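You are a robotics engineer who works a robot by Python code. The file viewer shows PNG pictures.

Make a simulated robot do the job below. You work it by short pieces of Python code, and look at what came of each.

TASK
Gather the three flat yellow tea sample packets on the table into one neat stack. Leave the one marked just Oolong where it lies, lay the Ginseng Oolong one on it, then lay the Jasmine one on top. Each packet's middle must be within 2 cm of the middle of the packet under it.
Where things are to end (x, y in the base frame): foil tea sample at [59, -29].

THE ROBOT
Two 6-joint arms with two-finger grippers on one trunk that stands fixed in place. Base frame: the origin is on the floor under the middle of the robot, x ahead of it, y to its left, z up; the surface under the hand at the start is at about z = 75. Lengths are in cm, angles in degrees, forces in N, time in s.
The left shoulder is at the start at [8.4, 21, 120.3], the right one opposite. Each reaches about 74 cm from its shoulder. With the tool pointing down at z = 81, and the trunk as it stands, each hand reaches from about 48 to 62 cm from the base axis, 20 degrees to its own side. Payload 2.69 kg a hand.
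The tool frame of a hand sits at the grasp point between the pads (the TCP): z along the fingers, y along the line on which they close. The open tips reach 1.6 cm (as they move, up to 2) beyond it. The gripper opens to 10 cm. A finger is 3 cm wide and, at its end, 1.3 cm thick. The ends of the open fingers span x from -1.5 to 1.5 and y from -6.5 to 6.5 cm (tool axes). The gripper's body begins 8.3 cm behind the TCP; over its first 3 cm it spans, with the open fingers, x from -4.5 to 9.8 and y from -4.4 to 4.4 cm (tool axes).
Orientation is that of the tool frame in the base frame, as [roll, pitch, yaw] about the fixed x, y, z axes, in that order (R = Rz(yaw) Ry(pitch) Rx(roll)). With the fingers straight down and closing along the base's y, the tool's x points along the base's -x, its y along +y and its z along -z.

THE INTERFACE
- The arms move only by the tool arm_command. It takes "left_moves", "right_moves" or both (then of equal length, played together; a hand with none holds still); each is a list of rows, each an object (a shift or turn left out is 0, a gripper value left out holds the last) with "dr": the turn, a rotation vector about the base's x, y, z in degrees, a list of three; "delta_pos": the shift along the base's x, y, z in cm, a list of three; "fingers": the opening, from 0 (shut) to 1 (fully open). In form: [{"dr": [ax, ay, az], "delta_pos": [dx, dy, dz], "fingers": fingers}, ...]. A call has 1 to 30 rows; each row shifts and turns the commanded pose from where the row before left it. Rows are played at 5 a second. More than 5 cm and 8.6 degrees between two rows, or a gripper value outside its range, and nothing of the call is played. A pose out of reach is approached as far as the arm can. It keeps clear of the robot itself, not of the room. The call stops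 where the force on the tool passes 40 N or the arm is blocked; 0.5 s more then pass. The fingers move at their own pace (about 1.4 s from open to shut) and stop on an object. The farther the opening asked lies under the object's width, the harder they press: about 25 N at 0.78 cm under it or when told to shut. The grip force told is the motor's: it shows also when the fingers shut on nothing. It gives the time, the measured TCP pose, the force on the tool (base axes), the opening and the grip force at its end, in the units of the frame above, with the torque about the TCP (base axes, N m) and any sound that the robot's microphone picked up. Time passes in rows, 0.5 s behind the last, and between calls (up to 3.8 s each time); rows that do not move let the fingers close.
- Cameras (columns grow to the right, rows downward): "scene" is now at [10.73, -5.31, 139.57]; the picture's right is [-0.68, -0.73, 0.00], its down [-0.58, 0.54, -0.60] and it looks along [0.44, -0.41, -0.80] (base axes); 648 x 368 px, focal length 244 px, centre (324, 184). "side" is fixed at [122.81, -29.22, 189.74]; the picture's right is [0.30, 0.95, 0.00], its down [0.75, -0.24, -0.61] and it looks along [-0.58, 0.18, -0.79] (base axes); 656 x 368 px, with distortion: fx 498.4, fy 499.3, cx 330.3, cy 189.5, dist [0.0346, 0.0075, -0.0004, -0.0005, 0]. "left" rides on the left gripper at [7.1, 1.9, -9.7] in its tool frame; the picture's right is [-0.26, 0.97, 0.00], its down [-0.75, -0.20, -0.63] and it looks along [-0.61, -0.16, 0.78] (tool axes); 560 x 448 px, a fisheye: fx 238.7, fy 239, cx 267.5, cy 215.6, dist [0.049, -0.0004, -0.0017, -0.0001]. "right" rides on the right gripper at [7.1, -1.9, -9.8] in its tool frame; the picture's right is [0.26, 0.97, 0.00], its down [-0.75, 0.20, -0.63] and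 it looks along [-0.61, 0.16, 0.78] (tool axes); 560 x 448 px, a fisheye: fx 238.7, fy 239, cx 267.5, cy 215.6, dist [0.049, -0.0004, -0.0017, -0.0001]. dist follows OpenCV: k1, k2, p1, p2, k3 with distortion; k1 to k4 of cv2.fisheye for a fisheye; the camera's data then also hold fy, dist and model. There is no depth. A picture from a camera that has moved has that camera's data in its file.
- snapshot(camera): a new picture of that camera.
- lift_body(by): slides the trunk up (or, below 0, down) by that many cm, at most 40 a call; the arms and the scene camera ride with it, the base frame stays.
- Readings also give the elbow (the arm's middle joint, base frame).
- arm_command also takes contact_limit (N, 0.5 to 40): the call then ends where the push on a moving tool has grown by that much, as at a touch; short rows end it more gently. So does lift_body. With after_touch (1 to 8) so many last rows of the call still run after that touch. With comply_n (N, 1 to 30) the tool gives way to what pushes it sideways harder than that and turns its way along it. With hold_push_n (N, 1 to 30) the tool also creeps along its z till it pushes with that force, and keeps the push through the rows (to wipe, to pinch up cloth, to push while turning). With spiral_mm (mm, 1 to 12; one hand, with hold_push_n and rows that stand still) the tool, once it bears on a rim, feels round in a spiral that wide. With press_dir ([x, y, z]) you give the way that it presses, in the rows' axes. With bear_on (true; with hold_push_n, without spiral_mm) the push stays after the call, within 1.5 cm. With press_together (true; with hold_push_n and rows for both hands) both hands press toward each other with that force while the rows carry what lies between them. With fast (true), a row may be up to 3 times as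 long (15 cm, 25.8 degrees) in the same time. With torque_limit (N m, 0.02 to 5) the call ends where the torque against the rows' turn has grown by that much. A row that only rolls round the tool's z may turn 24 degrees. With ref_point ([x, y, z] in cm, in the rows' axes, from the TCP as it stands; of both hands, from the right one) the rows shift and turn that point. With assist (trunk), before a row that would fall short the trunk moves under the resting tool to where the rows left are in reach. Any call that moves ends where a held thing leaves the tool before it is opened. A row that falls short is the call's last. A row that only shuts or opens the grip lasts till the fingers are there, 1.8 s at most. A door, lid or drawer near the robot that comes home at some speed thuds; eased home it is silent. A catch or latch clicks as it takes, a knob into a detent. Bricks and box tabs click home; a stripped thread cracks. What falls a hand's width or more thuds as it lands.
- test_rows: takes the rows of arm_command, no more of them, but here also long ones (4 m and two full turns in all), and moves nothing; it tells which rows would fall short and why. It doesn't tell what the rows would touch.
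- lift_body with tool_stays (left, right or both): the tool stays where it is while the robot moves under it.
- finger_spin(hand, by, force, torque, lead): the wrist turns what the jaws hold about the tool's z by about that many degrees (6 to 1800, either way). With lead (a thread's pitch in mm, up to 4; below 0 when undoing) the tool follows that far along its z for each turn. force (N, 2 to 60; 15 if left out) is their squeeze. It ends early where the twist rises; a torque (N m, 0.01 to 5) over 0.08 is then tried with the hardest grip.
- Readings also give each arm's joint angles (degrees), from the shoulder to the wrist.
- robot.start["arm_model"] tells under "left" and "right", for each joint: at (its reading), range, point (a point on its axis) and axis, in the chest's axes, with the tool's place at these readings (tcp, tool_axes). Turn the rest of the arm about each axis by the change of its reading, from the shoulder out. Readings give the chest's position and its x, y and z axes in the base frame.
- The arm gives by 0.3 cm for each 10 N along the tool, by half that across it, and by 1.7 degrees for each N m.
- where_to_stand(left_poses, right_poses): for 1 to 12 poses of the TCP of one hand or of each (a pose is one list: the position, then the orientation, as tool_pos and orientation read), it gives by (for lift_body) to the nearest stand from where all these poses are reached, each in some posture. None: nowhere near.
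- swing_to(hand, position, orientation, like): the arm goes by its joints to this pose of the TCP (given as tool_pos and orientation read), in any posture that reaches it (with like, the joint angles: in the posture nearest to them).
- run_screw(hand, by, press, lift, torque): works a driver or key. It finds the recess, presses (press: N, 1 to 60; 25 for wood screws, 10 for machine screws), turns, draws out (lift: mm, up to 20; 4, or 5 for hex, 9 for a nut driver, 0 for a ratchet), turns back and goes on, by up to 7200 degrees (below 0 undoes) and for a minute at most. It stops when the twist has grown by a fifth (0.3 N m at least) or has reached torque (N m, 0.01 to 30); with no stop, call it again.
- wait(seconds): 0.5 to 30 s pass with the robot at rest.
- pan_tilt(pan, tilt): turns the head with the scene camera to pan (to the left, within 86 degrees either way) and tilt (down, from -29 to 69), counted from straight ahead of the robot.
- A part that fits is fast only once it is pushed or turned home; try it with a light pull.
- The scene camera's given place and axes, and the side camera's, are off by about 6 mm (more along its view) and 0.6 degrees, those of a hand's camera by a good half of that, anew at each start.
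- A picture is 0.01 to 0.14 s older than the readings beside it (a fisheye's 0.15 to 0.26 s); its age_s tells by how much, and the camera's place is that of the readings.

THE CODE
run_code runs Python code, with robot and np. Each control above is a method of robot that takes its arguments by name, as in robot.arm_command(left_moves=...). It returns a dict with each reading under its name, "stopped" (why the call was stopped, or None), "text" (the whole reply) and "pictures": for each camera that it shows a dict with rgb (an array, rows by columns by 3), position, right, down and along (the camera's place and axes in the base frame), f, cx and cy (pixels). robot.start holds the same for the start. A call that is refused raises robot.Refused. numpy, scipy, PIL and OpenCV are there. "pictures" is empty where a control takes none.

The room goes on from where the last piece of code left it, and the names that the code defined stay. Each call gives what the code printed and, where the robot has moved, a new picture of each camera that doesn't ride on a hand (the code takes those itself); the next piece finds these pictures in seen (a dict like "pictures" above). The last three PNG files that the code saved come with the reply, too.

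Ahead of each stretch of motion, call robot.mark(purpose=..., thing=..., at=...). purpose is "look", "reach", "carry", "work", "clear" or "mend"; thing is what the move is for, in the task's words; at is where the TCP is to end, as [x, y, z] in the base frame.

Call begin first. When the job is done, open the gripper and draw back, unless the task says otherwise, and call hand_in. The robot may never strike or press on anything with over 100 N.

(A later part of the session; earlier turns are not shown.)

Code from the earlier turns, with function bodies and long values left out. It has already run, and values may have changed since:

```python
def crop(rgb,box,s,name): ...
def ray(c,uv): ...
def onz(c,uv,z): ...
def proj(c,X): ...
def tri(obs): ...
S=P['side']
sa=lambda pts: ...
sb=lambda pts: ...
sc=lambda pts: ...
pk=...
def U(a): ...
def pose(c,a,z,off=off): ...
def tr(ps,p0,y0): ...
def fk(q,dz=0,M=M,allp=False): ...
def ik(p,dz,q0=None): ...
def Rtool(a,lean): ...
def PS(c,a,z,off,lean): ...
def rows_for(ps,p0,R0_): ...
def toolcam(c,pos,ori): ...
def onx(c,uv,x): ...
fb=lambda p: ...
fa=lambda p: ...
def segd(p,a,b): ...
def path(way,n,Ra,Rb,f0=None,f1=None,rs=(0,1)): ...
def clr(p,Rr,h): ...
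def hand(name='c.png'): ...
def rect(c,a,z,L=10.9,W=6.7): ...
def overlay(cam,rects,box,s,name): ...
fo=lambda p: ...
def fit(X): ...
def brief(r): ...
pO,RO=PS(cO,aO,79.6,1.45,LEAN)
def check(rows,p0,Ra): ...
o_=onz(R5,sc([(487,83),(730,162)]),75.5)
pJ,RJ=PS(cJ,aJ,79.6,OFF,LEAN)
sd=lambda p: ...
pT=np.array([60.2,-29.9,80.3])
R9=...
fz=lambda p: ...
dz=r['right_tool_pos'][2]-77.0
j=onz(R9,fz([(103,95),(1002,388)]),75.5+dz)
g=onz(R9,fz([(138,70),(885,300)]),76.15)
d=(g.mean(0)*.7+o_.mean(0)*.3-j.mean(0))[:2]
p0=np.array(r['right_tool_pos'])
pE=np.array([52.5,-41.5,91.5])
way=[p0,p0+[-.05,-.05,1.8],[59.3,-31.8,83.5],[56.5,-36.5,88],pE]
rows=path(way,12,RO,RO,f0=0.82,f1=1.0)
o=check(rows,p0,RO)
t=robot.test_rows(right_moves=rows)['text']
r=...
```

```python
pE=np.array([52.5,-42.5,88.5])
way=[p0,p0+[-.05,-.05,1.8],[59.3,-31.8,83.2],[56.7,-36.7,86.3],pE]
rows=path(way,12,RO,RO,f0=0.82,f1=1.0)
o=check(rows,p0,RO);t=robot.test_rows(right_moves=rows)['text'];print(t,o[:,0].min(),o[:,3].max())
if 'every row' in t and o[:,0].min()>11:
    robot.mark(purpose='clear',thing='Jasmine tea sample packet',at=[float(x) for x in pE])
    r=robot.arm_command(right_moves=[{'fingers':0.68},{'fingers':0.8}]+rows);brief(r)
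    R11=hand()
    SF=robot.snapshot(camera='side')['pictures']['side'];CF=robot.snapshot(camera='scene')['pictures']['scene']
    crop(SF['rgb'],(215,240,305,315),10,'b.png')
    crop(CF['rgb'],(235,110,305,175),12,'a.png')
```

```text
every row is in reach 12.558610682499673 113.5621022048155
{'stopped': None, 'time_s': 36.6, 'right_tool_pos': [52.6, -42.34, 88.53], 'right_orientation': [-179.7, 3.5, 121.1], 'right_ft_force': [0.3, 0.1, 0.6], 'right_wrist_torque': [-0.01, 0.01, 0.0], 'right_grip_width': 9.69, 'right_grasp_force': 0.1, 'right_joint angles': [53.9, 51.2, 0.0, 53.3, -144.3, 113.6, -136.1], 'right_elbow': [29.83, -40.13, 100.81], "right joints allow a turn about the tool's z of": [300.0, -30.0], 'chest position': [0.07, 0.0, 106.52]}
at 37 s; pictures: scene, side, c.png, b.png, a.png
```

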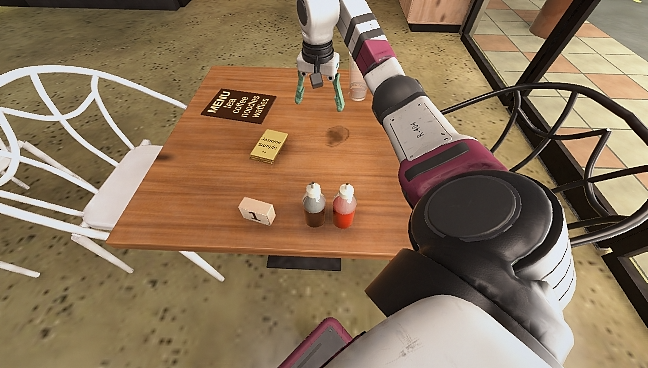

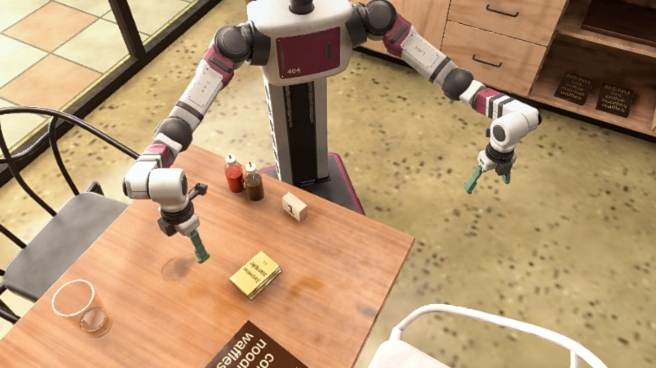

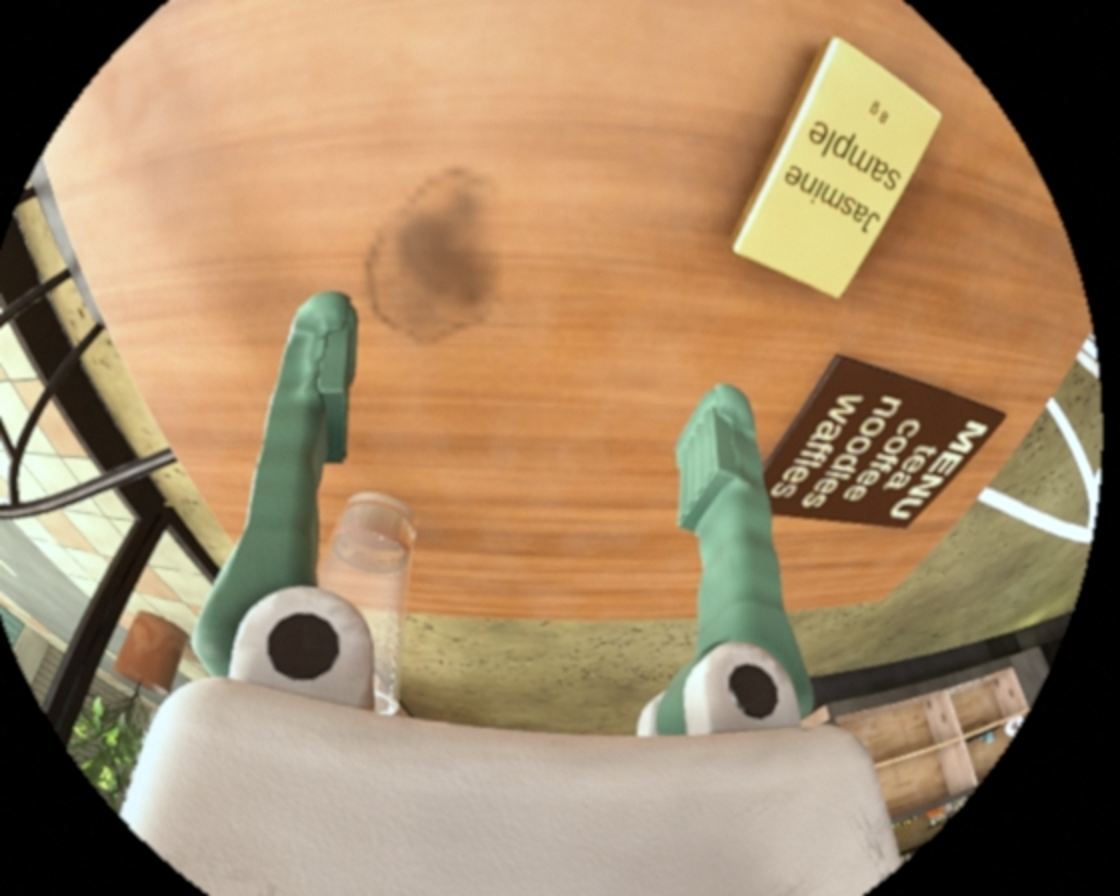

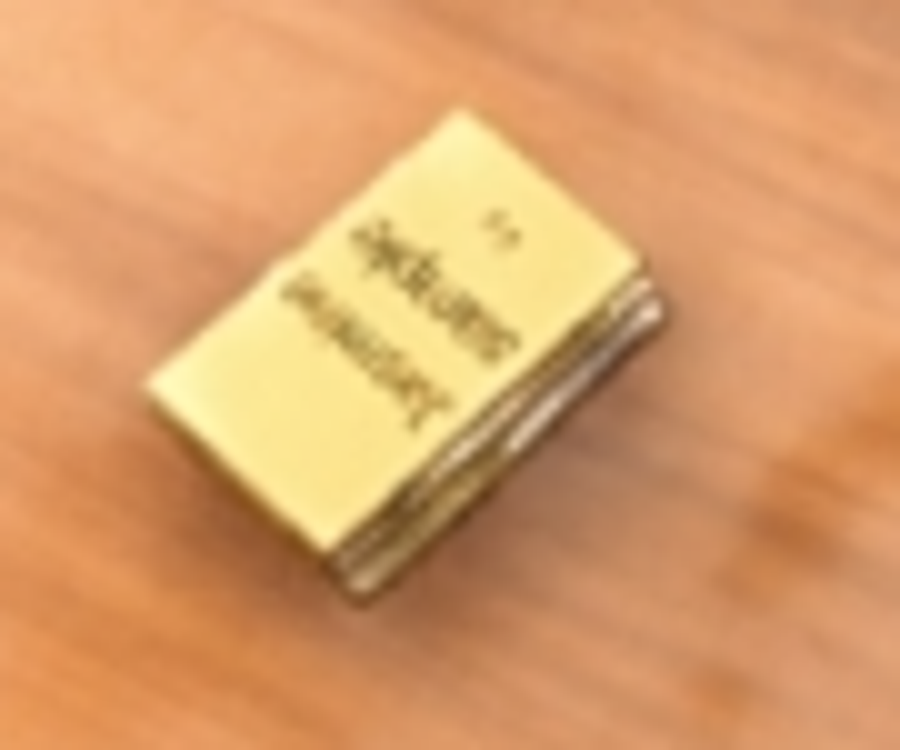

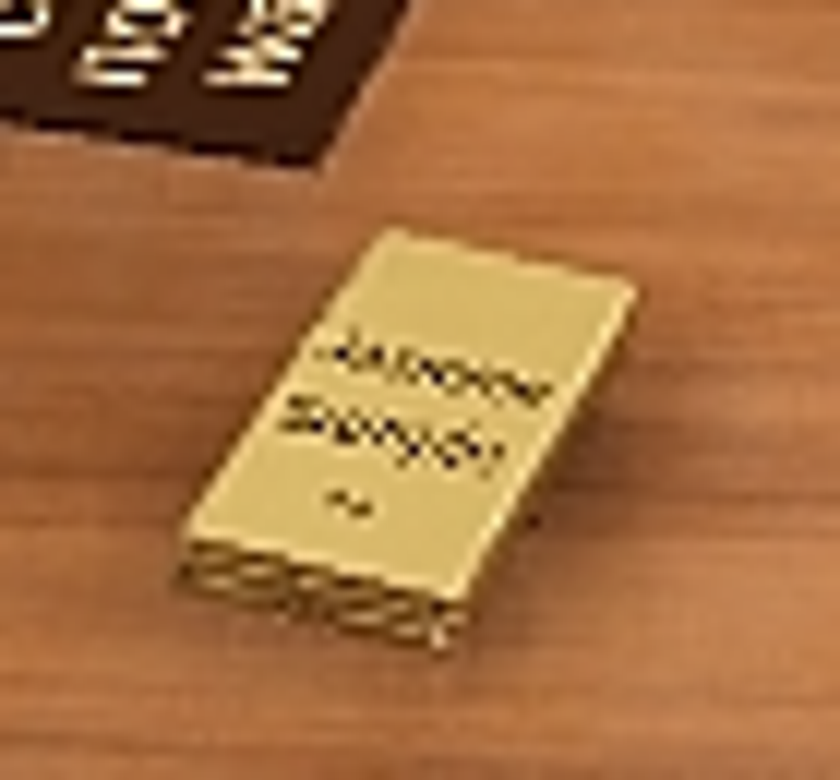

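```python
a=fit(onz(S,pk['O'][0],75.8));b=fit(onz(S,sd([(339,575),(157,408),(470,127),(657,285)]),76.6));c=fit(onz(SF,sd([(325,550),(142,385),(462,106),(645,262)]),77.4))
print(a,b,c,np.linalg.norm((a[0]-b[0])[:2]),np.linalg.norm((c[0]-b[0])[:2]))
print(fit(onz(R11,sc([(838,297),(735,250),(835,37),(942,115)]),77.3)))
```

```text
(array([ 59.63, -29.03,  75.8 ]), -58.6, 10.78, 6.63) (array([ 59.33, -29.33,  76.6 ]), -59.2, 10.81, 6.86) (array([ 59.05, -29.49,  77.4 ]), -59.8, 10.82, 6.78) 0.41913838790847013 0.3193822027473279
(array([ 58.4 , -29.32,  77.3 ]), -59.9, 10.61, 6.67)
at 37 s; pictures: none, as the robot has not moved
```

Request:
hand_in()

```text
Handed in.
```

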